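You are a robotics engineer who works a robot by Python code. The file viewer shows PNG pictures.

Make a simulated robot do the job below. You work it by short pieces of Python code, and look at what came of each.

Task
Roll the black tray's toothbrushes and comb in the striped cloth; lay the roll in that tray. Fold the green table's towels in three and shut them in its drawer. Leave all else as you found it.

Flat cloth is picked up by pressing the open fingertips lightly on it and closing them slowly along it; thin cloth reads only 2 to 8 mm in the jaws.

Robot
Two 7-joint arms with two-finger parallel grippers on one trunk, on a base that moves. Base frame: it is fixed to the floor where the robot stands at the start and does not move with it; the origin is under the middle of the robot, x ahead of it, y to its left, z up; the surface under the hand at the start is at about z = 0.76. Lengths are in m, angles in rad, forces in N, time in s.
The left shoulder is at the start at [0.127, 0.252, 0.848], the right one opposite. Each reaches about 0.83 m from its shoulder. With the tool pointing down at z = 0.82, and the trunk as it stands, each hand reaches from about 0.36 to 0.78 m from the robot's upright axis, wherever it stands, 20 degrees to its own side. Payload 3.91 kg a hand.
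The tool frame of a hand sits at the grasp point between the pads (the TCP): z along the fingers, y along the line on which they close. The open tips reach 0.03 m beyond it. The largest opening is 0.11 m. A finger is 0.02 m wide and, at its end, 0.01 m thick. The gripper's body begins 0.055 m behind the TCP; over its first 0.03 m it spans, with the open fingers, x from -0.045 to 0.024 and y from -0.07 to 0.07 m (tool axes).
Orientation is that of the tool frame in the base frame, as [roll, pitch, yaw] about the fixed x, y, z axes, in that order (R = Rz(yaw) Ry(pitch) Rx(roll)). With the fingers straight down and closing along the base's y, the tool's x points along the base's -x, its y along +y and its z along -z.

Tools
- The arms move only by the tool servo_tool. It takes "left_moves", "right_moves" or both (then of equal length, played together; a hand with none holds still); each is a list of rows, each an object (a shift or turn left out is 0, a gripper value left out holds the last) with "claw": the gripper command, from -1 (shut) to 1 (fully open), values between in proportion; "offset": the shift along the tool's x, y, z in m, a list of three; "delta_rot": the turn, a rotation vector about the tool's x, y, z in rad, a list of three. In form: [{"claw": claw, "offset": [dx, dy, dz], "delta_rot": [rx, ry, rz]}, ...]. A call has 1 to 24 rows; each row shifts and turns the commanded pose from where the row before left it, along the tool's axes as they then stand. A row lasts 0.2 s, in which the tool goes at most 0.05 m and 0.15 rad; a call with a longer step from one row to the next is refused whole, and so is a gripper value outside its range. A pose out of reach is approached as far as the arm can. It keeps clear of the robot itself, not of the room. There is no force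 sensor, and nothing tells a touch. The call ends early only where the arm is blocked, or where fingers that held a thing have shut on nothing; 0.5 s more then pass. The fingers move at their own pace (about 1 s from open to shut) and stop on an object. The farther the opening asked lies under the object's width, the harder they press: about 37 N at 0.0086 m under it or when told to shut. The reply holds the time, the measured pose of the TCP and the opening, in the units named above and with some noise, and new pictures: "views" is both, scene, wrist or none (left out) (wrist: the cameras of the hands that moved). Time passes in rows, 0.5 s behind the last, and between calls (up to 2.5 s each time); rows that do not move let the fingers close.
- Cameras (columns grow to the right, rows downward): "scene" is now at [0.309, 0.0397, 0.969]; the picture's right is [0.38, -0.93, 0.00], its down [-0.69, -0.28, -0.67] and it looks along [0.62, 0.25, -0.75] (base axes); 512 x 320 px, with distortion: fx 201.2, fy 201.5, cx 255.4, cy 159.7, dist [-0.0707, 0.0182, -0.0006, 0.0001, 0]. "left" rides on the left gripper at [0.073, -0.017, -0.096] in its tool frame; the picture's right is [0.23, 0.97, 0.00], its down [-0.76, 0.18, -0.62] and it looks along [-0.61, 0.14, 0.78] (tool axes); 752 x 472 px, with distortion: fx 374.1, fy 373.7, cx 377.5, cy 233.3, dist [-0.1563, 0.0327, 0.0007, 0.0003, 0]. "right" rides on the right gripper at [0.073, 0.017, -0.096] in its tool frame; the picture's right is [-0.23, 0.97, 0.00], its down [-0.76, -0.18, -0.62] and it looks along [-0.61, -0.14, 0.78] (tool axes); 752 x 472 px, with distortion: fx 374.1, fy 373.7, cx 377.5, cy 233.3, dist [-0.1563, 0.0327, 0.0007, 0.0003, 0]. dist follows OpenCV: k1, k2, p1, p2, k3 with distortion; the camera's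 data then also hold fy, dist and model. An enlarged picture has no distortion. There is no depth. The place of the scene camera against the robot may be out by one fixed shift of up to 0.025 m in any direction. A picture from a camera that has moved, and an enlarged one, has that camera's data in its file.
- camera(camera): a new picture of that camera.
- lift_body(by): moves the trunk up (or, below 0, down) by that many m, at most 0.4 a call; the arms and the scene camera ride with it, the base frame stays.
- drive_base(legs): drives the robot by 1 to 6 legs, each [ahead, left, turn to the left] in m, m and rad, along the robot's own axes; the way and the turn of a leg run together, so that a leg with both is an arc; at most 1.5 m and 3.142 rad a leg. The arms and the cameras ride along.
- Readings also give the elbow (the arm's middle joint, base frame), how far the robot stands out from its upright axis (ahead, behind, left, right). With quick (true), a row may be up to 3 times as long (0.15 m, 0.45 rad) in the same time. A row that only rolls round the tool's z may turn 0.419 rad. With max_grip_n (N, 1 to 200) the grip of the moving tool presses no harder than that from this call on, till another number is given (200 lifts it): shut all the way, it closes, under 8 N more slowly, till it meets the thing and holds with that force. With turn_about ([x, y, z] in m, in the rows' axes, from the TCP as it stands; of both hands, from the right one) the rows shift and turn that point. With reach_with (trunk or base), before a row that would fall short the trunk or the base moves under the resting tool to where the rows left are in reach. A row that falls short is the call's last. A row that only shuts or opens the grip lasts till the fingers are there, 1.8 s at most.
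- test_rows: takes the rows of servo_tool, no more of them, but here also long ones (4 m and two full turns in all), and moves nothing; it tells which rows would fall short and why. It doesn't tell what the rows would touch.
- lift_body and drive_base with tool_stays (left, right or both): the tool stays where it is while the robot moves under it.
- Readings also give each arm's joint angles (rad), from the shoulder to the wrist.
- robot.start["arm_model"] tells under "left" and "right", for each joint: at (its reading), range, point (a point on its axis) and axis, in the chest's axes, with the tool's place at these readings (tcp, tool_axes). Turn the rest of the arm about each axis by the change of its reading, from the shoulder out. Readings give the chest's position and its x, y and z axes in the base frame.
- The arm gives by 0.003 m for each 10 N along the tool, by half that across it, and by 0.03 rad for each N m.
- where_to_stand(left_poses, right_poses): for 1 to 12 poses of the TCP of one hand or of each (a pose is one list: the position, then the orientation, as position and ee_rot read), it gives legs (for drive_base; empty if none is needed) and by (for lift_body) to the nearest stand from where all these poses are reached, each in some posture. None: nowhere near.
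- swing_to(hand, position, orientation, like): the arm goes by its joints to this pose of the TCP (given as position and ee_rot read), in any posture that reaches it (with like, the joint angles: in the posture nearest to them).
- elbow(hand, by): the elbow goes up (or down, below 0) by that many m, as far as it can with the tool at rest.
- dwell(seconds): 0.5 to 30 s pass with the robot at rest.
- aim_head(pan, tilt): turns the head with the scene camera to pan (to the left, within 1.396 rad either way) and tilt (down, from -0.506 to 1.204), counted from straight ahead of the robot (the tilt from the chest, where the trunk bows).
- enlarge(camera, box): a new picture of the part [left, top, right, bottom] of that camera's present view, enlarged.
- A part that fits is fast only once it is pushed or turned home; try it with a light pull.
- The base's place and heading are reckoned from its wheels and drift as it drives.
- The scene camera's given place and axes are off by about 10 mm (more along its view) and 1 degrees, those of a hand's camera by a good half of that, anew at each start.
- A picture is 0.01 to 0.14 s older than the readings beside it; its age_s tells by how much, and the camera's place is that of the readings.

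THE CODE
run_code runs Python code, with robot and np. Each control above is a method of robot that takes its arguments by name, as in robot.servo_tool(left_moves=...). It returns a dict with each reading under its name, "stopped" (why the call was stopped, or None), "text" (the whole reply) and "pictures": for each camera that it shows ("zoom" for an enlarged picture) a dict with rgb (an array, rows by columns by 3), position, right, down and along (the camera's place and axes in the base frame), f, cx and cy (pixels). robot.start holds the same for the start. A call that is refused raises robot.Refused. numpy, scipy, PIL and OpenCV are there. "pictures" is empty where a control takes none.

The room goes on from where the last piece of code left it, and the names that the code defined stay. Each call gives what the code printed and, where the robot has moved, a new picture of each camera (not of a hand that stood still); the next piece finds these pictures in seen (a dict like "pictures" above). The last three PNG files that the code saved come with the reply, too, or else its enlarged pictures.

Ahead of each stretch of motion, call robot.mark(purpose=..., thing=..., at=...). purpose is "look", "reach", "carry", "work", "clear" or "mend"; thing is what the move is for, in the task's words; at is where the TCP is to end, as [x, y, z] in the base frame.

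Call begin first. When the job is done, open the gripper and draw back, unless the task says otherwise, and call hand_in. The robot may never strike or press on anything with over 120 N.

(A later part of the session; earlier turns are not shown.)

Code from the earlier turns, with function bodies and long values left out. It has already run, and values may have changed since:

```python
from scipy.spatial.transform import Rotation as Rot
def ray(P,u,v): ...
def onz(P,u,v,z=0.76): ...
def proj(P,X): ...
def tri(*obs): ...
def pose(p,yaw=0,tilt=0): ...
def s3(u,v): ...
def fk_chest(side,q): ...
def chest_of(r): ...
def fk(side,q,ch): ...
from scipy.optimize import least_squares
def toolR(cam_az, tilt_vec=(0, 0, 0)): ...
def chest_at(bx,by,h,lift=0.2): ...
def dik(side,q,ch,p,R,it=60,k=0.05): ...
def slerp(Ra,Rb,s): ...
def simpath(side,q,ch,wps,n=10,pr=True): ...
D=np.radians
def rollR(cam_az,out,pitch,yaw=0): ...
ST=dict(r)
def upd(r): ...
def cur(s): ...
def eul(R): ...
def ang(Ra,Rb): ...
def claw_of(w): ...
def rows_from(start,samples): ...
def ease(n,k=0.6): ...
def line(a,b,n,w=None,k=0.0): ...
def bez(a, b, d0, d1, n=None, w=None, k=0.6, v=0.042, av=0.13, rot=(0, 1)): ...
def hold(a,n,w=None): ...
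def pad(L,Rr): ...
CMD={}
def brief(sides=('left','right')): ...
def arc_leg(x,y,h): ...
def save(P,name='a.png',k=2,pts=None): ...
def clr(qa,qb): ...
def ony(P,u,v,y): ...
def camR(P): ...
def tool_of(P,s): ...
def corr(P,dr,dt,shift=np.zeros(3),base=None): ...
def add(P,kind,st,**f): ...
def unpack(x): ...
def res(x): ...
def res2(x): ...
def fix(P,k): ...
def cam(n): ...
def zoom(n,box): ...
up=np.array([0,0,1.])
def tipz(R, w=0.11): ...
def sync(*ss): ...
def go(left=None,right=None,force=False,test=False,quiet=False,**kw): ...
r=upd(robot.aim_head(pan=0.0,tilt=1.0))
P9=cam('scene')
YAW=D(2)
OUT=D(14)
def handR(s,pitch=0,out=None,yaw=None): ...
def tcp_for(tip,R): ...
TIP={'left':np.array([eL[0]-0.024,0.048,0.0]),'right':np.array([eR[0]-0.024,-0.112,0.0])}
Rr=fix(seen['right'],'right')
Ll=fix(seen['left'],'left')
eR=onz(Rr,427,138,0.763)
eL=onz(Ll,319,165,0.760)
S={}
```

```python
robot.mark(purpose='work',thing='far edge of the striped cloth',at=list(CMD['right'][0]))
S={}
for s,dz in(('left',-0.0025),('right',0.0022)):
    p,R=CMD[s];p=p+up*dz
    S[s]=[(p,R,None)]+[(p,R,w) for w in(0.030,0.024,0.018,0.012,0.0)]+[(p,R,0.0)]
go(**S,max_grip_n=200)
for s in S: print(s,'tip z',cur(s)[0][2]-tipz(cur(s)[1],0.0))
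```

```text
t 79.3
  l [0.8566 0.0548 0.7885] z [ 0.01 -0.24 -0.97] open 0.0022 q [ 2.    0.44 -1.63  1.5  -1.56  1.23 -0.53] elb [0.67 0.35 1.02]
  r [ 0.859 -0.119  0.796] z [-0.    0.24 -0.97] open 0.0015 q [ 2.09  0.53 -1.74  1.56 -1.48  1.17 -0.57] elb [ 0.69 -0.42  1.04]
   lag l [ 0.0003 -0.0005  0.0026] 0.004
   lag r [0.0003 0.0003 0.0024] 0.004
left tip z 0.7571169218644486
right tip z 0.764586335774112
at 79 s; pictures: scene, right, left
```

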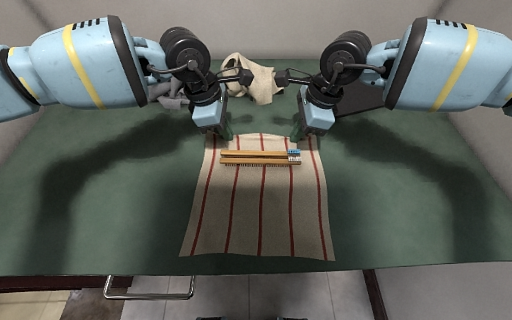

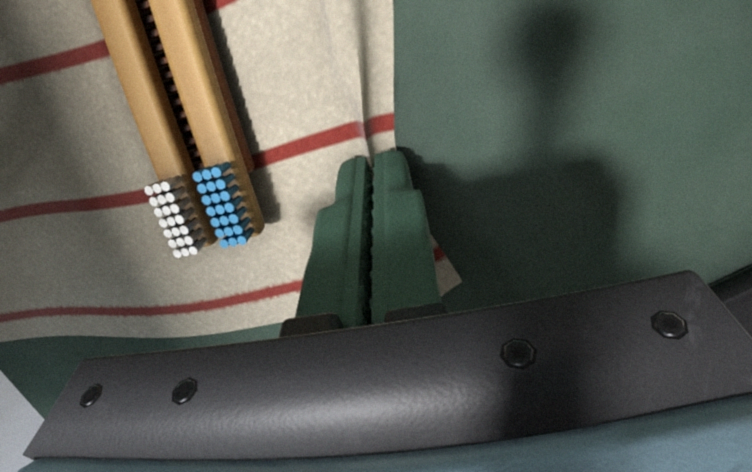

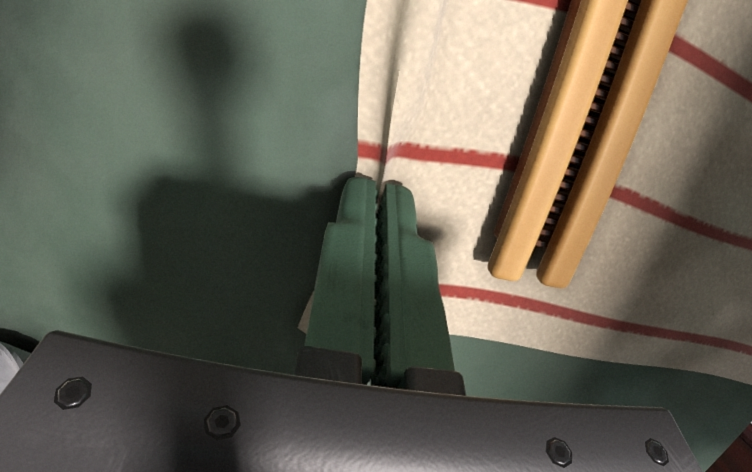

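```python
P10=cam('scene')
print([onz(P10,*uv,0.762) for uv in((179,256),(335,260))],[onz(P10,*uv,0.776) for uv in((220.3,153),(220.3,161))])
z=zoom('scene',[185,110,345,210]);z=zoom('right',[140,20,500,320])
```

```text
[array([0.5838, 0.1094, 0.762 ]), array([ 0.5878, -0.1734,  0.762 ])] [array([0.8028, 0.0598, 0.776 ]), array([0.7812, 0.0569, 0.776 ])]
at 79 s; pictures: 126_zoom.png, 127_zoom.png
```

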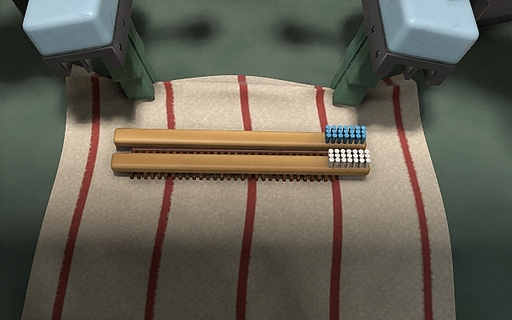

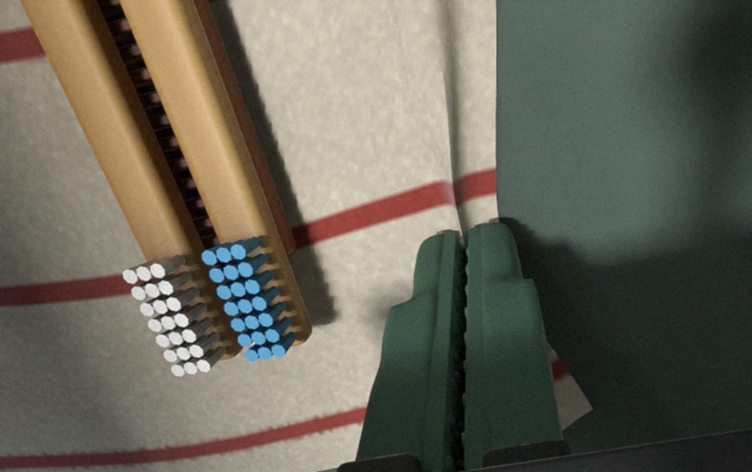

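```python
ZS={'left':0.7571,'right':0.7645}   # told height of the cloth's top for each arm
YC=-0.032;XO={'left':-0.0005,'right':-0.0035}
def rp(s,x,h,pitch,half=0.08,out=None):
    # pose for fingertip centre at roll-frame x, h above the cloth
    R=handR(s,D(pitch),out);sg=1 if s=='left' else -1
    tip=np.array([x+XO[s]-sg*half*np.sin(YAW),YC+sg*half,ZS[s]+h])
    return tcp_for(tip,R),R
def both(path,**k):
    return {s:[rp(s,x,h,p,**k)+(w,) for x,h,p,w in path] for s in('left','right')}
for s in ZS: print(cur(s)[0],rp(s,0.86,0.0023,0)[0])
robot.mark(purpose='work',thing='striped cloth, first fold over the items',at=list(rp('right',0.77,0.03,-35)[0]))
go(**both([(0.859,0.012,0,None),(0.853,0.025,-4,None),(0.842,0.036,-9,None),(0.828,0.043,-15,None),(0.812,0.046,-21,None),(0.797,0.044,-26,None)]))
z=zoom('scene',[175,100,355,212])
```

```text
[0.8566 0.0548 0.7885] [0.8565 0.0553 0.7885]
[ 0.859 -0.119  0.796] [ 0.8595 -0.1193  0.7959]
t 81.0
  l [0.7812 0.0548 0.8272] z [ 0.44 -0.23 -0.87] open 0.0020 q [ 2.08  0.62 -1.73  2.15 -2.18  1.19  0.04] elb [0.65 0.4  1.04]
  r [ 0.7839 -0.1197  0.8351] z [ 0.41  0.26 -0.87] open 0.0015 q [ 2.19  0.71 -1.82  2.19 -2.13  1.1   0.01] elb [ 0.66 -0.47  1.06]
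   lag l [ 0.0005 -0.     -0.0001] 0.008
   lag r [ 0.0001 -0.      0.0004] 0.008
at 81 s; pictures: scene, right, left, 130_zoom.png
```

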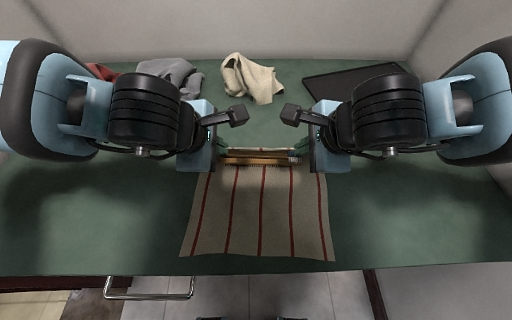

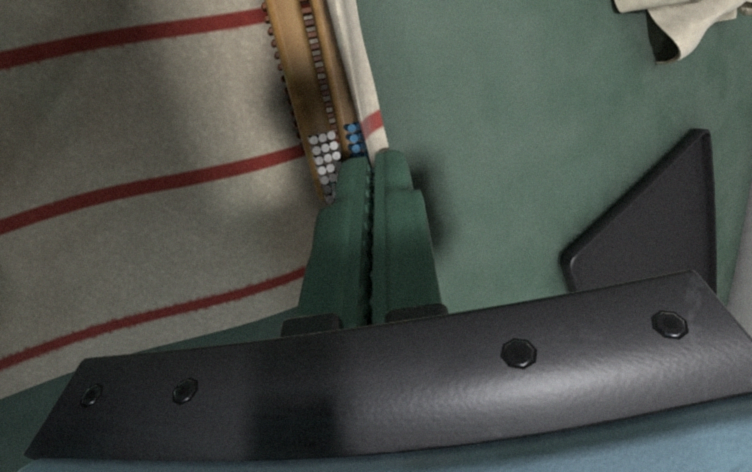

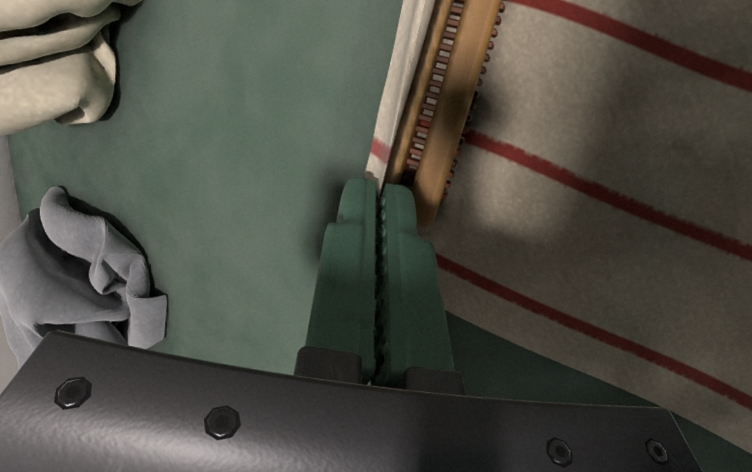

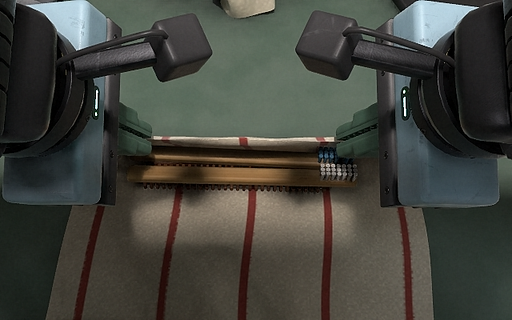

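```python
go(**both([(0.783,0.042,-30,None),(0.770,0.036,-33,None),(0.761,0.026,-36,None),(0.757,0.016,-38,None),(0.756,0.010,-38,None)]))
z=zoom('scene',[175,110,355,222])
```

```text
t 82.5
  l [0.7343 0.0541 0.7917] z [ 0.61 -0.23 -0.76] open 0.0020 q [ 1.94  0.62 -1.84  2.34 -2.66  1.33  0.26] elb [0.64 0.4  0.99]
  r [ 0.7382 -0.1197  0.8058] z [ 0.6   0.27 -0.75] open 0.0018 q [ 2.05  0.7  -1.92  2.4  -2.66  1.27  0.29] elb [ 0.66 -0.47  1.02]
   lag l [-0.0002 -0.0005  0.0017] 0.006
   lag r [0.0006 0.0002 0.0084] 0.020
at 83 s; pictures: scene, right, left, 134_zoom.png
```

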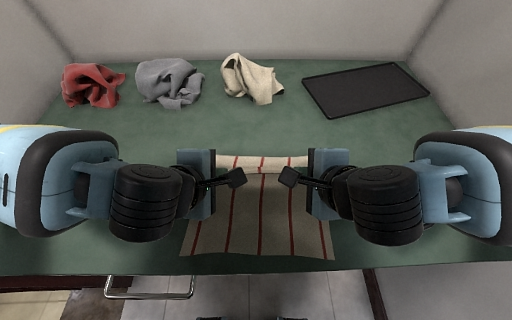

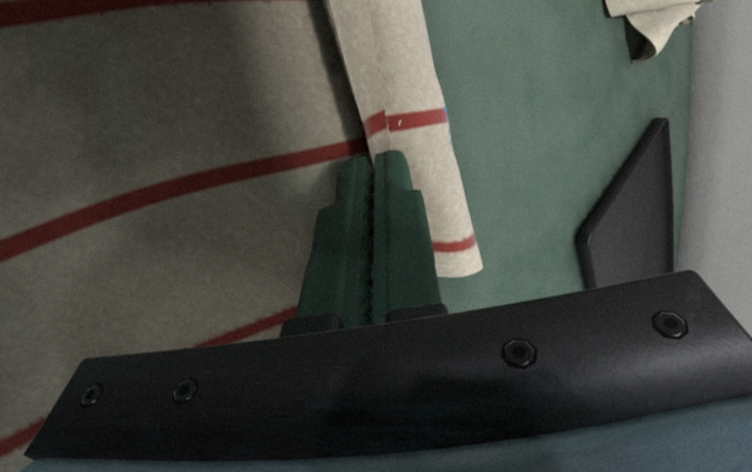

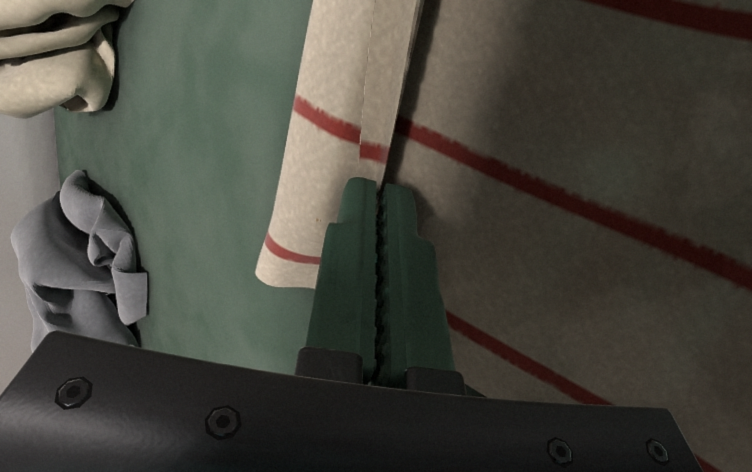

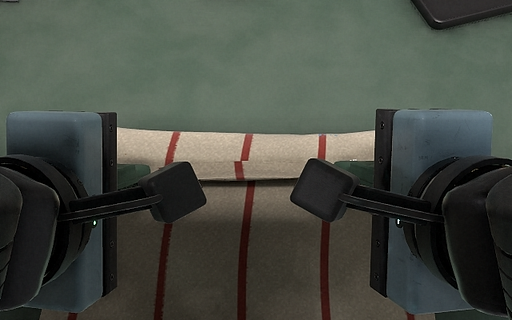

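```python
Rr=fix(seen['right'],'right');Ll=fix(seen['left'],'left');P11=fix(seen['scene'],'scene')
print('far side',onz(P11,260,155,0.778),onz(Rr,446,115,0.778),onz(Ll,294,103,0.772),'near',onz(P11,260,173,0.775))
go(**both([(0.750,0.019,-38,None),(0.742,0.016,-38,None),(0.738,0.011,-38,None)]))
z=zoom('scene',[175,120,355,232])
```

```text
far side [ 0.8    -0.0317  0.778 ] [ 0.7999 -0.0979  0.778 ] [0.7993 0.0225 0.772 ] near [ 0.7549 -0.0329  0.775 ]
t 83.5
  l [0.7166 0.0547 0.7918] z [ 0.6  -0.22 -0.76] open 0.0020 q [ 1.92  0.62 -1.84  2.39 -2.69  1.39  0.29] elb [0.64 0.4  0.99]
  r [ 0.7196 -0.1191  0.7994] z [ 0.58  0.26 -0.77] open 0.0015 q [ 2.02  0.69 -1.92  2.44 -2.67  1.32  0.31] elb [ 0.66 -0.46  1.02]
   lag l [0.0001 0.0001 0.0008] 0.002
   lag r [-0.      0.0008  0.001 ] 0.006
at 84 s; pictures: scene, right, left, 138_zoom.png
```

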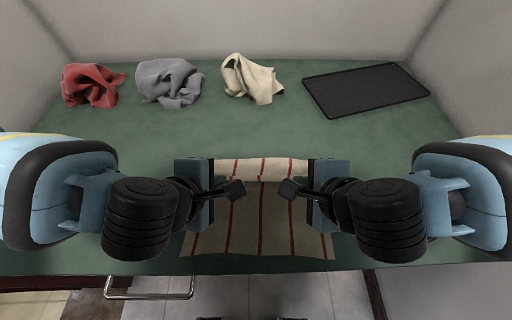

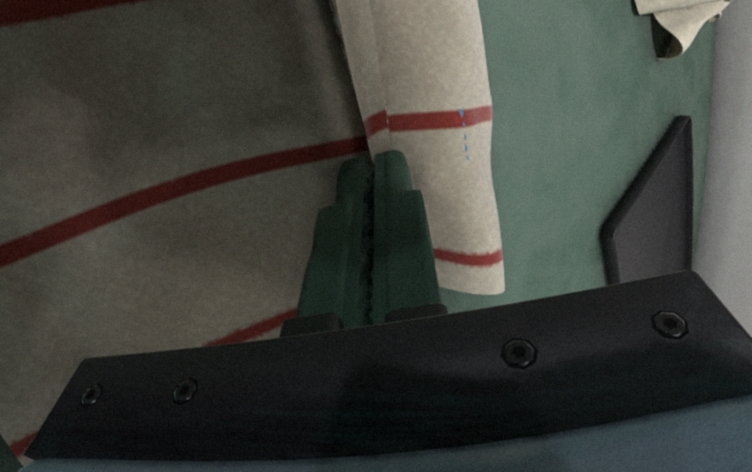

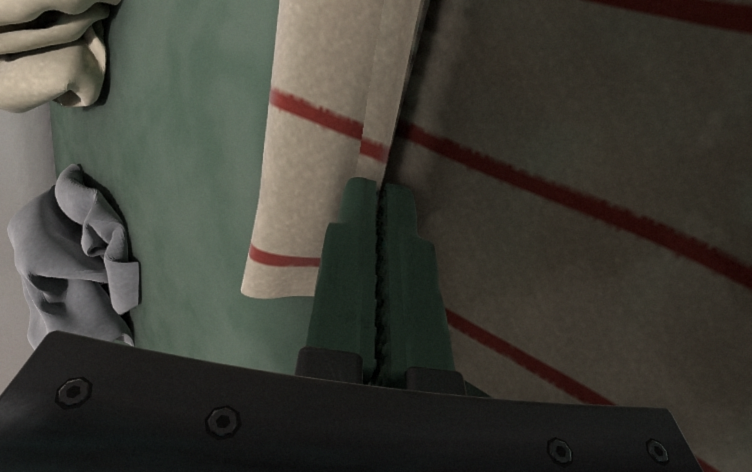

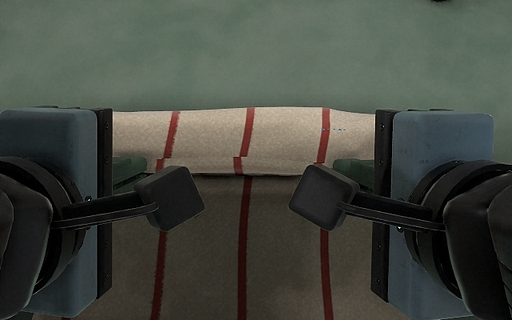

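```python
robot.mark(purpose='clear',thing='striped cloth',at=list(rp('right',0.785,0.06,15)[0]))
go(**both([(0.738,0.013,-38,0.018),(0.737,0.016,-38,0.018),(0.736,0.019,-37,0.02),(0.730,0.032,-33,0.02),(0.728,0.048,-26,0.03),(0.735,0.06,-19,0.05),(0.748,0.066,-12,0.07),(0.762,0.068,-5,0.07),(0.775,0.068,2,0.07),(0.785,0.066,9,0.07),(0.792,0.064,15,0.07)]))
Z9=zoom('scene',[170,120,350,232])
```

```text
t 86.4
  l [0.7965 0.0553 0.8495] z [-0.25 -0.25 -0.94] open 0.0704 q [ 2.06  0.48 -1.55  1.59 -1.3   1.45 -0.45] elb [0.67 0.36 1.03]
  r [ 0.7997 -0.1183  0.8568] z [-0.26  0.24 -0.94] open 0.0697 q [ 2.17  0.56 -1.68  1.64 -1.2   1.38 -0.52] elb [ 0.69 -0.42  1.06]
   lag l [ 0.0005 -0.0002  0.0003] 0.005
   lag r [0.0006 0.0007 0.0002] 0.005
at 86 s; pictures: scene, right, left, 142_zoom.png
```

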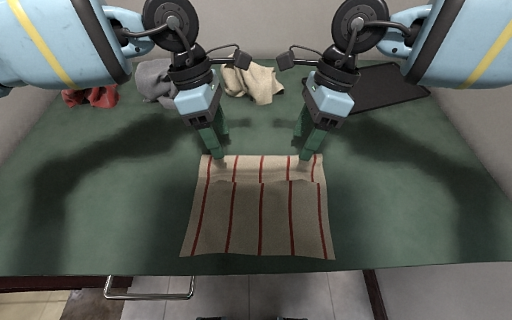

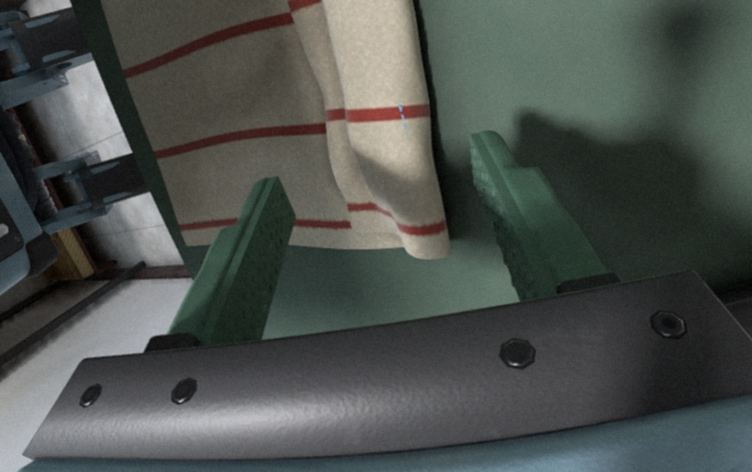

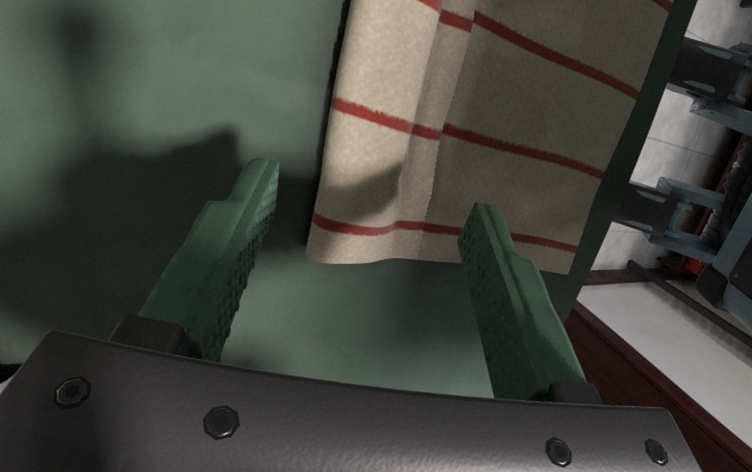

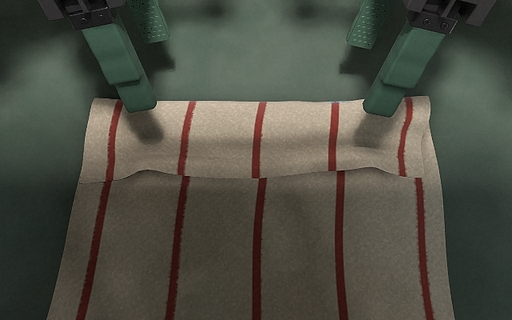

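```python
Rr=fix(seen['right'],'right');Ll=fix(seen['left'],'left')
print('far',onz(Z9,260,100,0.776),onz(Z9,130,100,0.776),onz(Z9,390,99,0.776),'edge',onz(Z9,260,177,0.764),onz(Z9,100,181,0.764),onz(Z9,420,178,0.764))
print('bristle',tri((Rr,401,107),(Z9,333,102)))
print('R far',onz(Rr,431,112,0.773),'valley',onz(Rr,347,115,0.768),'edge',onz(Rr,327,117,0.766))
print('L far',onz(Ll,334,100,0.767),'valley',onz(Ll,413,130,0.761),'edge',onz(Ll,442,135,0.759))
for xe in (0.82,0.86,0.90):
  for pe in(-60,-70,-80):
    P=both([(0.775,0.01,8,None)]+[(0.775+(xe-0.775)*t,0.01+0.03*t,8+(pe-8)*t,None) for t in np.linspace(0.1,1,10)],half=0.07,out=D(14))
    t=robot.test_rows(**{s+'_moves':rows_from(CMD[s],P[s]) for s in P});print(xe,pe,t['text'][:230].replace('\n',' | '))
```

```text
far [ 0.802  -0.0354  0.776 ] [0.7973 0.0712 0.776 ] [ 0.8077 -0.1428  0.776 ] edge [ 0.7377 -0.0372  0.764 ] [0.7291 0.0864 0.764 ] [ 0.7421 -0.162   0.764 ]
bristle (array([ 0.7932, -0.0925,  0.7899]), [0.0005, 0.0005])
R far [ 0.8028 -0.0984  0.773 ] valley [ 0.7566 -0.0943  0.768 ] edge [ 0.7436 -0.0938  0.766 ]
L far [0.7995 0.0191 0.767 ] valley [0.7533 0.0257 0.761 ] edge [0.7344 0.025  0.759 ]
0.82 -60 left hand would fall short: row 11 (row 11: joint 5 at its end (1 is at the shoulder); short by 0.003 m and 0.122 rad; another posture of the arm reaches the last pose; with reach_with the robot looks for a place from which the ro
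0.82 -70 left hand would fall short: row 9, 10, 11 (row 9: joint 5 at its end (1 is at the shoulder); short by 0.001 m and 0.052 rad; another posture of the arm reaches the last pose; with reach_with the robot looks for a place from which 
0.82 -80 left hand would fall short: row 9, 10, 11 (row 9: joint 3, 5 at its end (1 is at the shoulder); short by 0.003 m and 0.157 rad; another posture of the arm reaches the last pose; with reach_with the robot looks for a place from whi
0.86 -60 left hand would fall short: row 11 (row 11: joint 5 at its end (1 is at the shoulder); short by 0.006 m and 0.105 rad; another posture of the arm reaches the last pose; with reach_with the robot looks for a place from which the ro
0.86 -70 left hand would fall short: row 10, 11 (row 10: joint 5 at its end (1 is at the shoulder); short by 0.007 m and 0.157 rad; another posture of the arm reaches the last pose; with reach_with the robot looks for a place from which th
0.86 -80 left hand would fall short: row 9, 10, 11 (row 9: joint 5 at its end (1 is at the shoulder); short by 0.007 m and 0.157 rad; another posture of the arm reaches the last pose; with reach_with the robot looks for a place from which 
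0.9 -60 left hand would fall short: row 11 (row 11: joint 5 at its end (1 is at the shoulder); short by 0.008 m and 0.087 rad; another posture of the arm reaches the last pose; with reach_with the robot looks for a place from which the ro
0.9 -70 left hand would fall short: row 10, 11 (row 10: joint 5 at its end (1 is at the shoulder); short by 0.01 m and 0.14 rad; another posture of the arm reaches the last pose; with reach_with the robot looks for a place from which the 
0.9 -80 left hand would fall short: row 9, 10, 11 (row 9: joint 5 at its end (1 is at the shoulder); short by 0.01 m and 0.14 rad; another posture of the arm reaches the last pose; with reach_with the robot looks for a place from which th
at 86 s; pictures: scene
```

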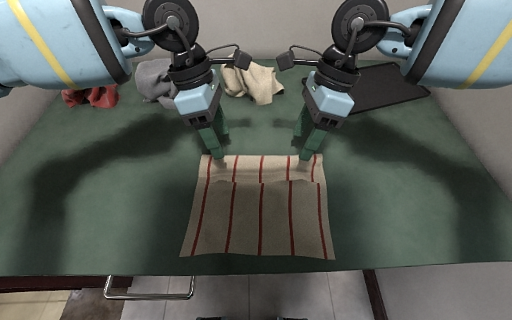

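```python
def ik_elb(side,q0,ch,p,R,ez):
    def f(q):
        pc,Rc,pts,_=fk(side,q,ch)
        return np.r_[(p-pc)*10,Rot.from_matrix(R@Rc.T).as_rotvec()*3,(pts[3][2]-ez)]
    s=least_squares(f,q0);return s.x,np.abs(s.fun).max(),fk(side,s.x,ch)[2][3]
ch=chest_of(ST)
for ez in(1.06,1.12,1.18):
    q=np.array(ST['right_joint angles']);print('elbow z',ez)
    for x,h,pt in[(0.78,0.01,25),(0.78,0.01,8),(0.81,0.025,-30),(0.83,0.03,-60),(0.84,0.045,-75),(0.85,0.06,-85)]:
        p,R=rp('right',x,h,pt,half=0.07);q,e,el=ik_elb('right',q,ch,p,R,ez);print('  ',pt,np.round(q,2),'%.3f'%e,np.round(el,2))
```

```text
elbow z 1.06
   25 [ 2.17  0.45 -1.9   1.48 -0.99  1.31 -0.65] 0.000 [ 0.7  -0.39  1.06]
   8 [ 2.17  0.56 -1.83  1.77 -1.36  1.16 -0.42] 0.000 [ 0.69 -0.43  1.06]
   -30 [ 2.18  0.65 -1.9   2.17 -2.29  1.07  0.11] 0.000 [ 0.67 -0.45  1.06]
   -60 [ 2.2   0.53 -2.22  2.26 -3.09  1.29  0.57] 0.000 [ 0.69 -0.42  1.06]
   -75 [ 2.21  0.43 -2.38  2.22 -3.36  1.5   0.71] 0.000 [ 0.7  -0.39  1.06]
   -85 [ 2.21  0.36 -2.46  2.16 -3.49  1.63  0.77] 0.000 [ 0.71 -0.37  1.06]
elbow z 1.12
   25 [ 2.39  0.34 -2.25  1.48 -0.68  1.13 -0.82] 0.000 [ 0.7  -0.36  1.12]
   8 [ 2.39  0.48 -2.13  1.77 -1.15  0.94 -0.5 ] 0.000 [ 0.69 -0.4   1.12]
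   -30 [ 2.4   0.56 -2.15  2.17 -2.28  0.91  0.28] 0.000 [ 0.68 -0.43  1.12]
   -60 [ 2.4   0.36 -2.46  2.26 -3.06  1.27  0.85] 0.000 [ 0.7  -0.37  1.12]
   -75 [ 2.4   0.18 -2.62  2.22 -3.24  1.55  1.03] 0.000 [ 0.71 -0.32  1.12]
   -85 [ 2.4   0.05 -2.73  2.16 -3.27  1.72  1.14] 0.000 [ 0.71 -0.28  1.12]
elbow z 1.18
   25 [ 2.59  0.09 -2.66  1.48 -0.16  0.99 -1.17] 0.000 [ 0.7  -0.29  1.18]
   8 [ 2.59  0.32 -2.43  1.77 -0.82  0.72 -0.7 ] 0.000 [ 0.69 -0.36  1.18]
   -30 [ 2.95 -0.97 -3.37  2.17 -0.85 -0.85  0.1 ] 0.000 [ 0.53 -0.01  1.18]
   -60 [ 2.79 -0.77 -3.14  2.26  0.09 -1.14 -0.91] 0.000 [ 0.58 -0.04  1.18]
   -75 [ 2.61 -0.38 -2.96  2.22  0.16 -1.53 -1.47] 0.009 [ 0.67 -0.15  1.17]
   -85 [ 2.53 -0.38 -2.99  2.16  0.16 -1.71 -1.51] 0.030 [ 0.67 -0.15  1.15]
at 86 s; pictures: none, as the robot has not moved
```

```python
def hp(s,cx,h,pitch,y,d=0.01,out=10):
    # fingers round the roll's axis (cx,h) at lateral offset y from the cloth's middle; tips reach d past the axis
    R=handR(s,D(pitch),D(out));u=np.array([-np.sin(D(pitch)),-np.cos(D(pitch))])
    tip=np.array([cx+XO[s]+d*u[0]-y*np.sin(YAW),YC+y,ZS[s]+h+d*u[1]])
    return tcp_for(tip,R),R
def low(s,pose,w):
    return pose[0][2]-tipz(pose[1],w)-ZS[s]
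gR=hp('right',0.78,0.010,0,-0.018,d=0.009,out=6);print(low('right',gR,0.06))
robot.mark(purpose='reach',thing='bundle in the striped cloth',at=list(gR[0]))
a=(gR[0]+up*0.028,gR[1])
Rp=hold(CMD['right'],2)+bez(CMD['right'],a,np.array([-0.005,0.03,0]),up*0.02,n=5,w=0.062)+line(a,gR,4,k=0.5)
Lp=line(CMD['left'],hp('left',0.78,0.036,38,0.14,d=-0.055,out=14),6,w=0.04,k=0.6)
go(Lp,Rp)
Z=zoom('scene',[170,120,350,232])
```

```text
1.7432445284071285e-05
t 89.0
  l [0.8261 0.1155 0.8595] z [-0.59 -0.27 -0.76] open 0.0405 q [ 2.02  0.4  -1.53  1.11 -1.03  1.83 -0.71] elb [0.68 0.33 1.02]
  r [ 0.7772 -0.0528  0.7957] z [-0.    0.11 -0.99] open 0.0616 q [ 2.17  0.36 -1.83  1.77 -1.57  1.21 -0.18] elb [ 0.71 -0.36  1.06]
   lag l [-0.     -0.0004  0.0001] 0.004
   lag r [-0.      0.0003  0.0004] 0.004
at 89 s; pictures: scene, right, left, 156_zoom.png
```

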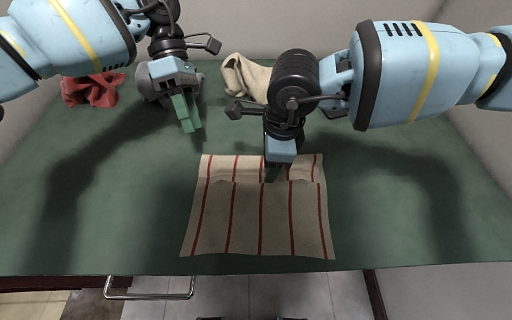

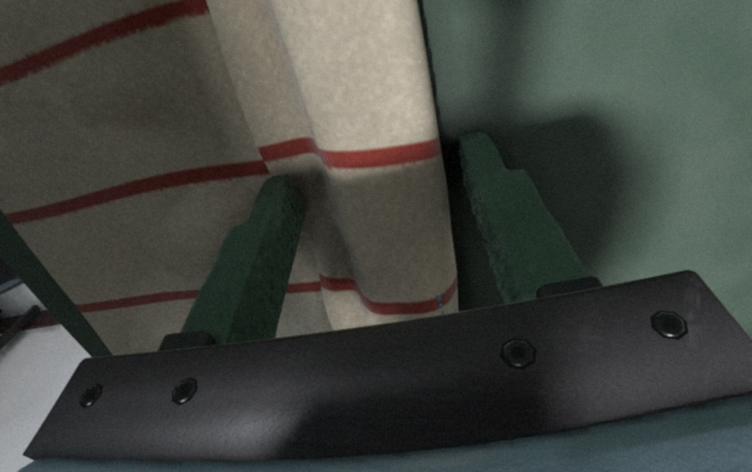

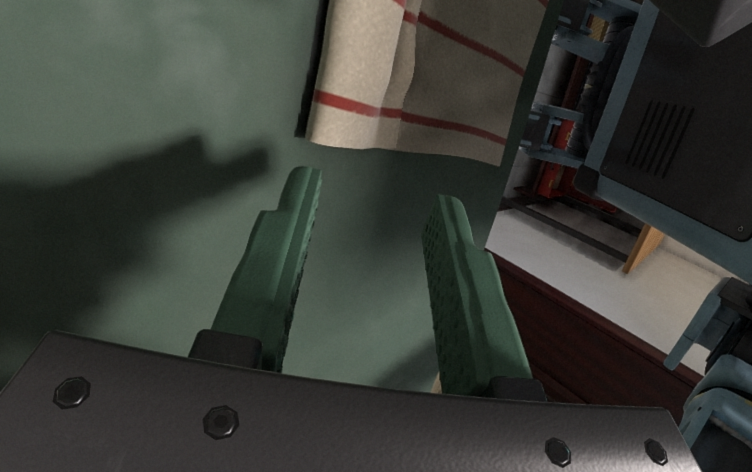

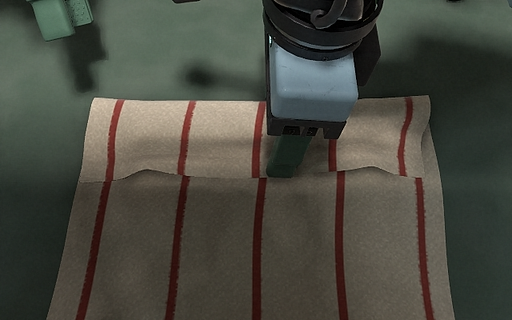

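```python
robot.mark(purpose='work',thing='striped cloth, rolling',at=list(gR[0]))
go(right=[(gR[0],gR[1],0.0)],max_grip_n=12)
Z=zoom('scene',[170,120,350,232])
```

```text
t 91.3
  r [ 0.7775 -0.0528  0.7955] z [-0.01  0.11 -0.99] open 0.0361 q [ 2.17  0.36 -1.83  1.76 -1.57  1.21 -0.18] elb [ 0.71 -0.36  1.06]
   lag r [0.0003 0.0003 0.0002] 0.006
at 91 s; pictures: scene, right, 160_zoom.png
```

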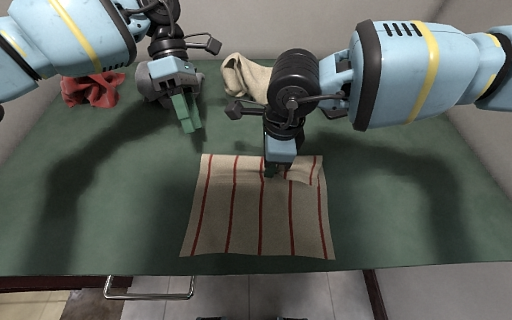

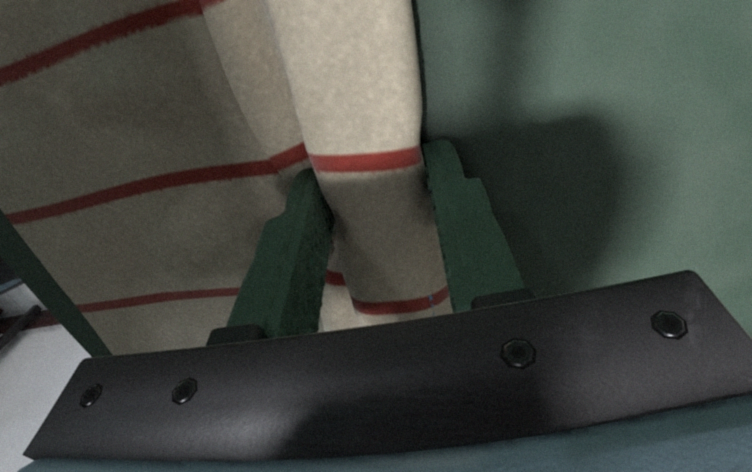

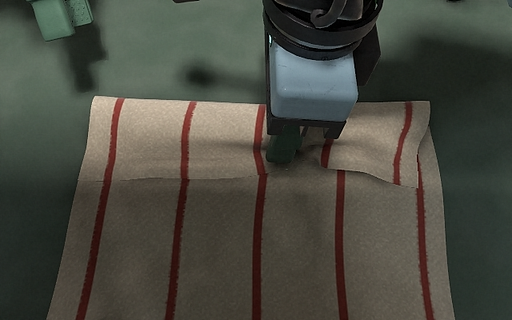

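```python
S=[]
for t in ease(9,0.5):
    pt=-50*t;S.append(hp('right',0.78+0.012*t,0.011+0.031*np.sin(D(-pt)),pt,-0.018,d=0.009,out=6+6*t)+(None,))
print([round(low('right',s,0.036),4) for s in S])
go(right=S)
Z=zoom('scene',[170,120,350,232]);Z=zoom('left',[200,0,600,250])
```

```text
[np.float64(0.0013), np.float64(0.0017), np.float64(0.0023), np.float64(0.0032), np.float64(0.0041), np.float64(0.0052), np.float64(0.0062), np.float64(0.0071), np.float64(0.0078)]
t 93.6
  r [ 0.7736 -0.0568  0.8129] z [ 0.74  0.23 -0.63] open 0.0345 q [ 2.16  0.39 -2.05  2.24 -2.76  1.37  0.5 ] elb [ 0.7  -0.38  1.05]
   lag r [-0.0002  0.0002  0.0006] 0.004
at 94 s; pictures: scene, right, 164_zoom.png, 165_zoom.png
```

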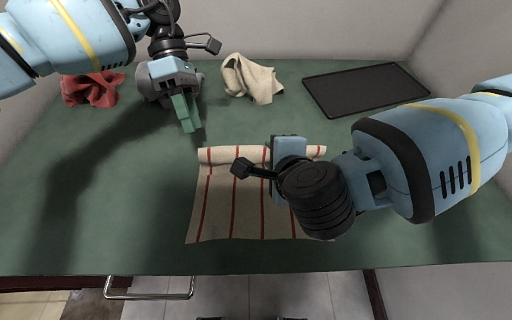

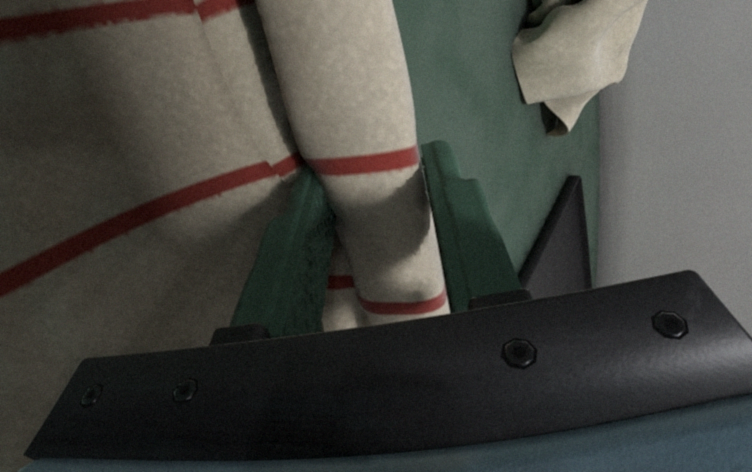

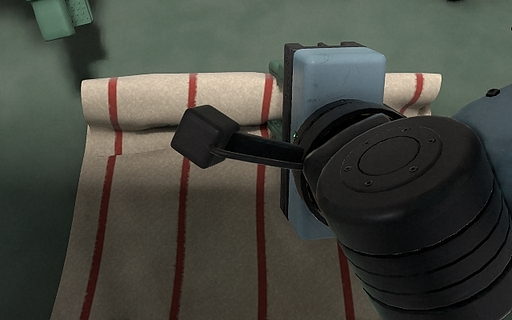

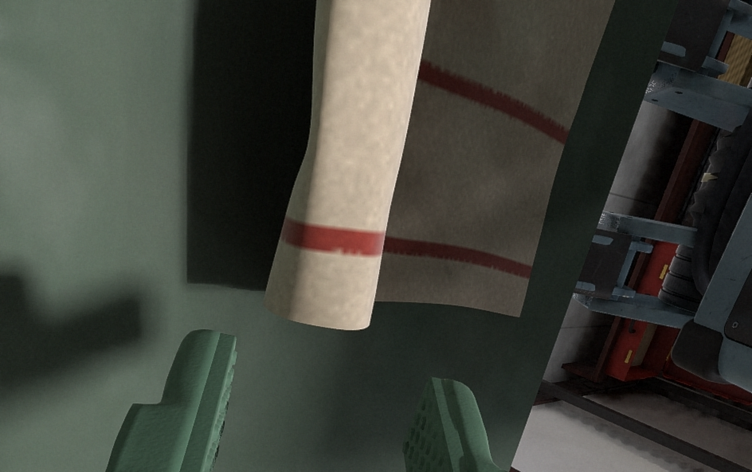

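```python
def onplane(P,u,v,p0,n):
    o,d=ray(P,u,v);return o+d*((p0-o)@n)/(d@n)
def across(P,s,cx,h,pitch,uvs):
    # offsets of picture points from the roll's axis along the closing direction of a hand at this pitch
    c=np.array([cx+XO[s],YC,ZS[s]+h]);Y=Rot.from_euler('z',YAW).as_matrix()
    n=Y@np.array([np.sin(D(pitch)),0,np.cos(D(pitch))]);t=Y@np.array([np.cos(D(pitch)),0,-np.sin(D(pitch))])
    return [(round(float((onplane(P,*uv,c,n)-c)@t),4),round(float((onplane(P,*uv,c,n)-c)@Y[:,1]),3)) for uv in uvs]
print(across(Z,'left',0.792,0.035,40,[(317,5),(431,5),(310,140),(402,140),(267,305),(372,305)]))
```

```text
[(0.0071, 0.06), (-0.0196, 0.054), (0.0028, 0.089), (-0.0206, 0.084), (0.006, 0.133), (-0.0235, 0.127)]
at 94 s; pictures: none, as the robot has not moved
```

```python
CX=0.792;HC=0.038
def axis_shift(pose,pitch,t):
    Y=Rot.from_euler('z',YAW).as_matrix();return pose[0]+Y@np.array([np.cos(D(pitch)),0,-np.sin(D(pitch))])*t,pose[1]
gL=axis_shift(hp('left',CX,HC,40,0.036,d=0.013,out=12),40,-0.002);print(low('left',gL,0.044))
a=axis_shift(hp('left',CX,HC,40,0.040,d=-0.028,out=12),40,-0.003)
robot.mark(purpose='reach',thing='roll of striped cloth',at=list(gL[0]))
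Lp=bez(CMD['left'],a,np.array([0,-0.04,0]),-a[1][:,2]*0.02,n=5,w=0.044,k=0.3)+line(a,gL,4,k=0.4)
Rp=line(CMD['right'],hp('right',CX,HC,-50,-0.018,d=0.009,out=12),3)
go(Lp,Rp)
Z=zoom('scene',[170,110,350,222])
```

```text
0.008546234971372302
t 95.9
  l [0.7995 0.0114 0.8087] z [-0.62 -0.23 -0.75] open 0.0444 q [ 1.95  0.19 -1.58  1.05 -1.04  1.71 -0.61] elb [0.69 0.26 1.  ]
  r [ 0.7735 -0.0571  0.8153] z [ 0.74  0.23 -0.63] open 0.0345 q [ 2.17  0.4  -2.04  2.24 -2.76  1.37  0.5 ] elb [ 0.7  -0.38  1.05]
   lag l [ 0.0005  0.0006 -0.0002] 0.005
   lag r [-0.0003 -0.0001 -0.0003] 0.006
at 96 s; pictures: scene, left, 169_zoom.png
```

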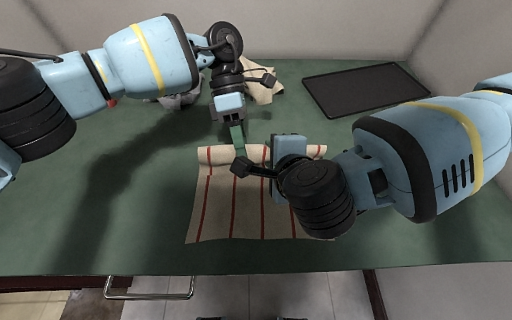

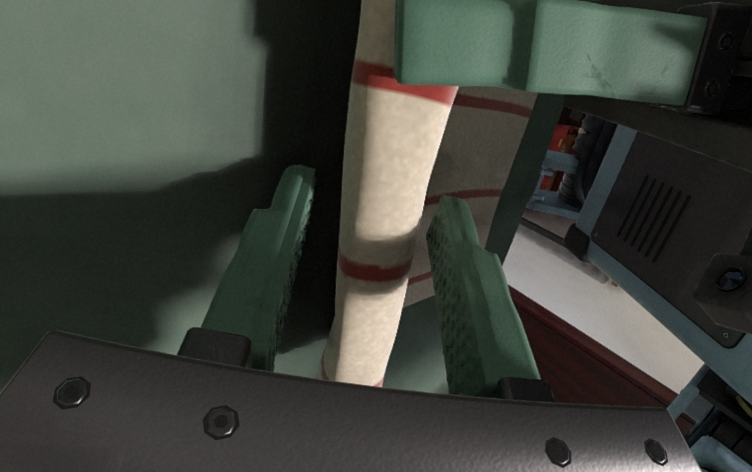

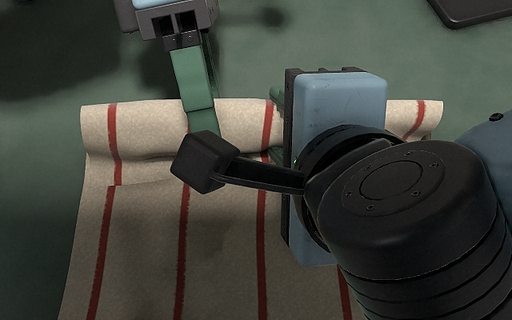

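```python
robot.mark(purpose='work',thing='striped cloth, rolling',at=list(gL[0]))
go(left=[(gL[0],gL[1],0.0)],max_grip_n=12)
Z=zoom('scene',[170,110,350,222])
```

```text
t 98.3
  l [0.8004 0.0119 0.8086] z [-0.62 -0.23 -0.75] open 0.0183 q [ 1.95  0.19 -1.58  1.05 -1.04  1.71 -0.61] elb [0.69 0.26 1.  ]
   lag l [ 0.0014  0.0011 -0.0003] 0.005
at 98 s; pictures: scene, left, 173_zoom.png
```

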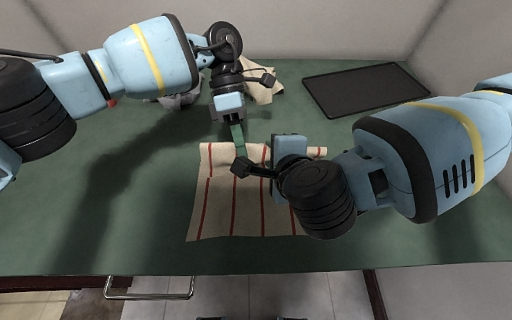

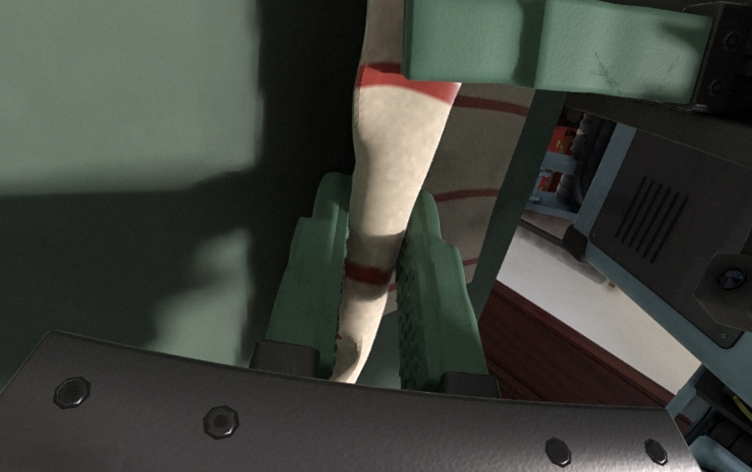

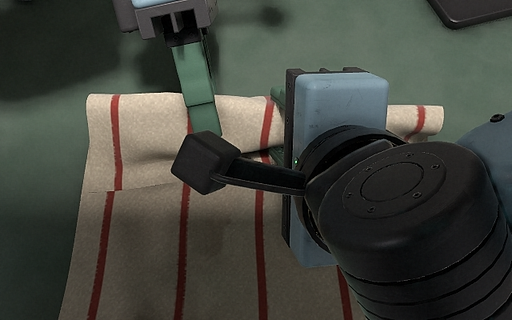

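```python
GY={'left':0.036,'right':-0.018};GD={'left':0.013,'right':0.010};SH={'left':-0.002,'right':0.0};PH={'left':40,'right':-50}
def stroke(hd,wopen,wnext,cx1=None,hc1=None,p_end=-50,p_next=40,ynext=None,test=False):
    global CX,HC
    ot='left' if hd=='right' else 'right';sg=1 if ot=='left' else -1
    cx1=CX if cx1 is None else cx1;hc1=HC if hc1 is None else hc1;yn=GY[ot] if ynext is None else ynext
    O=[];H=[]
    o0=CMD[ot];O+=[(o0[0]+up*0.0006*i,o0[1],wopen) for i in(1,2)]
    yo=GY[hd]+sg*0.165
    for d,y in((-0.003,GY[ot]),(-0.022,GY[ot]),(-0.040,GY[ot]+sg*0.012)): O.append(hp(ot,CX,HC+0.002,PH[ot],y,d=d,out=12)+(None,))
    H+=hold(CMD[hd],4)
    n=14
    for t in ease(n,0.4):
        pt=PH[hd]+(p_end-PH[hd])*t
        H.append(axis_shift(hp(hd,CX+(cx1-CX)*t,HC+(hc1-HC)*t,pt,GY[hd],d=GD[hd],out=12),pt,SH[hd]*(1-t))+(None,))
    for i,t in enumerate(ease(n,0.4)):
        u=(i+1)/n;pt=PH[ot]+(p_next-PH[ot])*t;b=np.sin(np.pi*min(1,u))**0.8
        y0=GY[ot]+sg*0.012+(yn+sg*0.012-GY[ot]-sg*0.012)*u
        O.append(hp(ot,CX+(cx1-CX)*t,HC+(hc1-HC)*t,pt,y0+(yo-y0)*b,d=-0.042-0.008*b,out=12+3*b)+(wnext,))
    r=go(**{hd:H,ot:O},test=test)
    if not test: CX,HC=cx1,hc1;PH[hd]=p_end;PH[ot]=p_next;SH[hd]=0;SH[ot]=0;GY[ot]=yn
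    return r
robot.mark(purpose='work',thing='striped cloth, rolling',at=list(hp('left',CX,HC,-50,0.036)[0]))
if stroke('left',0.05,0.06,test=True):
    stroke('left',0.05,0.06)
    Z=zoom('scene',[170,110,350,222])
```

```text
every row is in reach
t 103.1
  l [0.7773 0.0095 0.8055] z [ 0.76 -0.18 -0.63] open 0.0187 q [ 2.05  0.4  -1.95  2.19 -2.8   1.41  0.41] elb [0.68 0.33 1.02]
  r [ 0.8354 -0.0676  0.8572] z [-0.64  0.19 -0.75] open 0.0596 q [ 2.15  0.14 -1.85  0.88 -0.76  1.75 -0.78] elb [ 0.72 -0.29  1.06]
   lag l [-0.0002  0.0001 -0.0001] 0.003
   lag r [-0.0002 -0.      0.    ] 0.003
at 103 s; pictures: scene, right, left, 178_zoom.png
```

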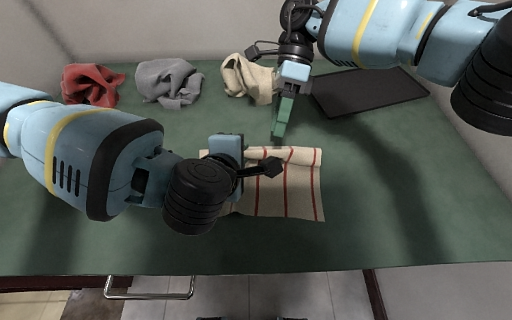

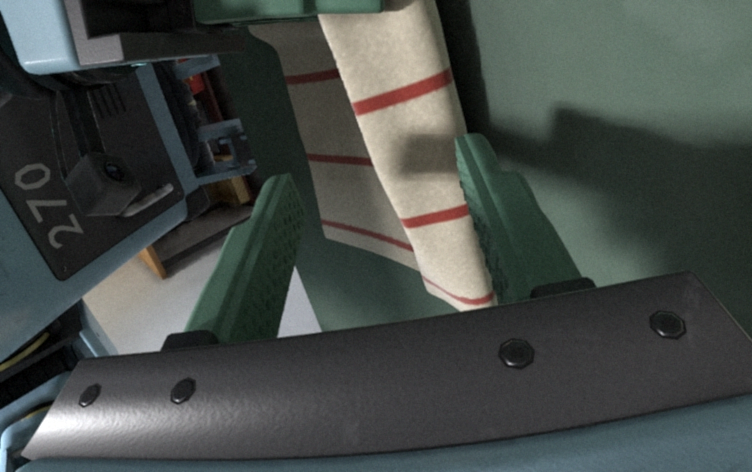

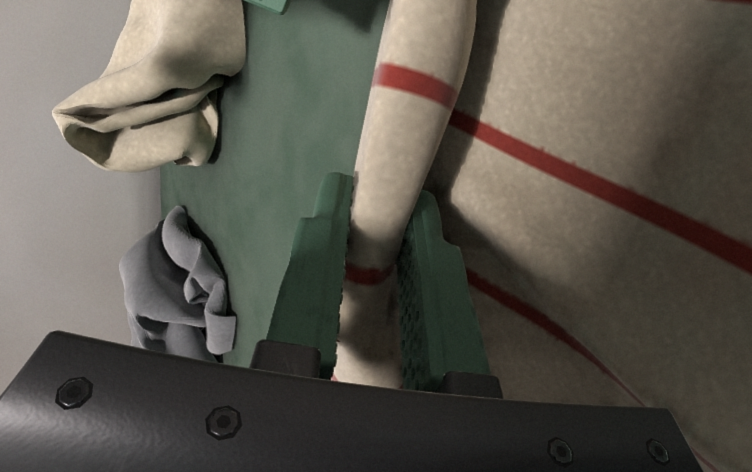

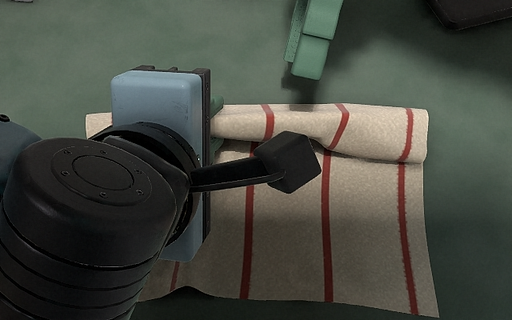

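```python
Rr=fix(seen['right'],'right');Ll=fix(seen['left'],'left')
print(across(Rr,'right',CX,HC,40,[(320,17),(437,5),(353,108),(453,78),(375,165),(462,140),(403,222),(478,205),(425,280),(497,300)]))
print(across(Ll,'left',CX,HC,-50,[(388,0),(476,0),(375,75),(455,100),(355,190),(422,190)]))
Z=zoom('right',[260,0,620,320]);Z=zoom('scene',[250,130,340,186])
```

```text
[(-0.0138, 0.032), (0.0358, 0.025), (-0.0095, -0.01), (0.0373, -0.006), (-0.0057, -0.039), (0.0372, -0.035), (0.0016, -0.071), (0.0408, -0.07), (0.0068, -0.109), (0.0458, -0.132)]
[(0.0119, -0.03), (-0.0122, -0.037), (0.0109, -0.009), (-0.0144, -0.008), (0.0094, 0.027), (-0.0123, 0.023)]
at 104 s; pictures: 180_zoom.png, 181_zoom.png
```

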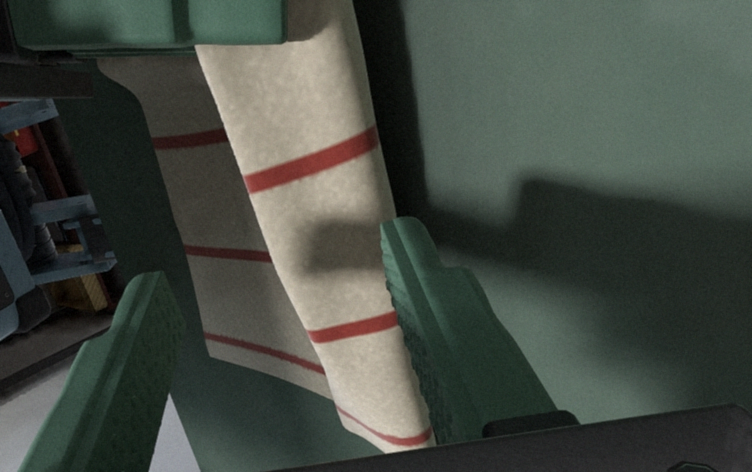

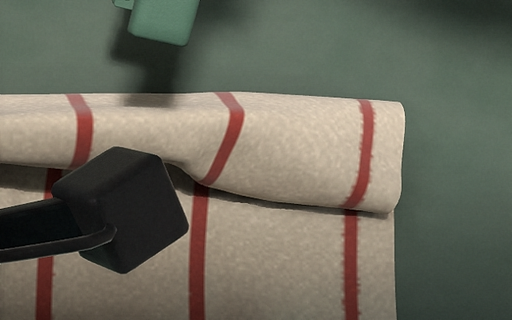

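```python
def take(s,t0,w,hc1=None,t1=0.0,d=None,close=True,force=12):
    global HC
    ot='left' if s=='right' else 'right';hc1=HC if hc1 is None else hc1;d=GD[s] if d is None else d
    g=axis_shift(hp(s,CX,hc1,PH[s],GY[s],d=d,out=12),PH[s],t0);a=axis_shift(hp(s,CX,hc1,PH[s],GY[s],d=-0.026,out=12),PH[s],t0)
    print('low',round(low(s,g,w),4))
    A=line(CMD[s],a,2,w=w)+line(a,g,4,k=0.4)
    B=line(CMD[ot],hp(ot,CX,hc1,PH[ot],GY[ot],d=GD[ot],out=12),3)
    g1=axis_shift(hp(s,CX,hc1,PH[s],GY[s],d=d,out=12),PH[s],t1)
    go(**{s:A,ot:B},quiet=close)
    HC=hc1;SH[s]=t1;GD[s]=d
    if close: go(**{s:line(g,g1,4,w=0.0)+hold(g1,2,0.0)},max_grip_n=force)
robot.mark(purpose='work',thing='striped cloth, rolling',at=list(hp('right',CX,0.044,40,-0.018)[0]))
take('right',0.008,0.058,hc1=0.044,t1=0.002,d=0.011)
Z=zoom('scene',[170,110,350,222])
```

```text
low 0.0052
t 107.1
  r [ 0.8031 -0.0558  0.8205] z [-0.63  0.18 -0.75] open 0.0381 q [ 2.11  0.19 -1.86  1.07 -0.79  1.61 -0.7 ] elb [ 0.72 -0.31  1.04]
   lag r [ 0.0004 -0.0003 -0.0008] 0.004
at 107 s; pictures: scene, right, left, 186_zoom.png
```

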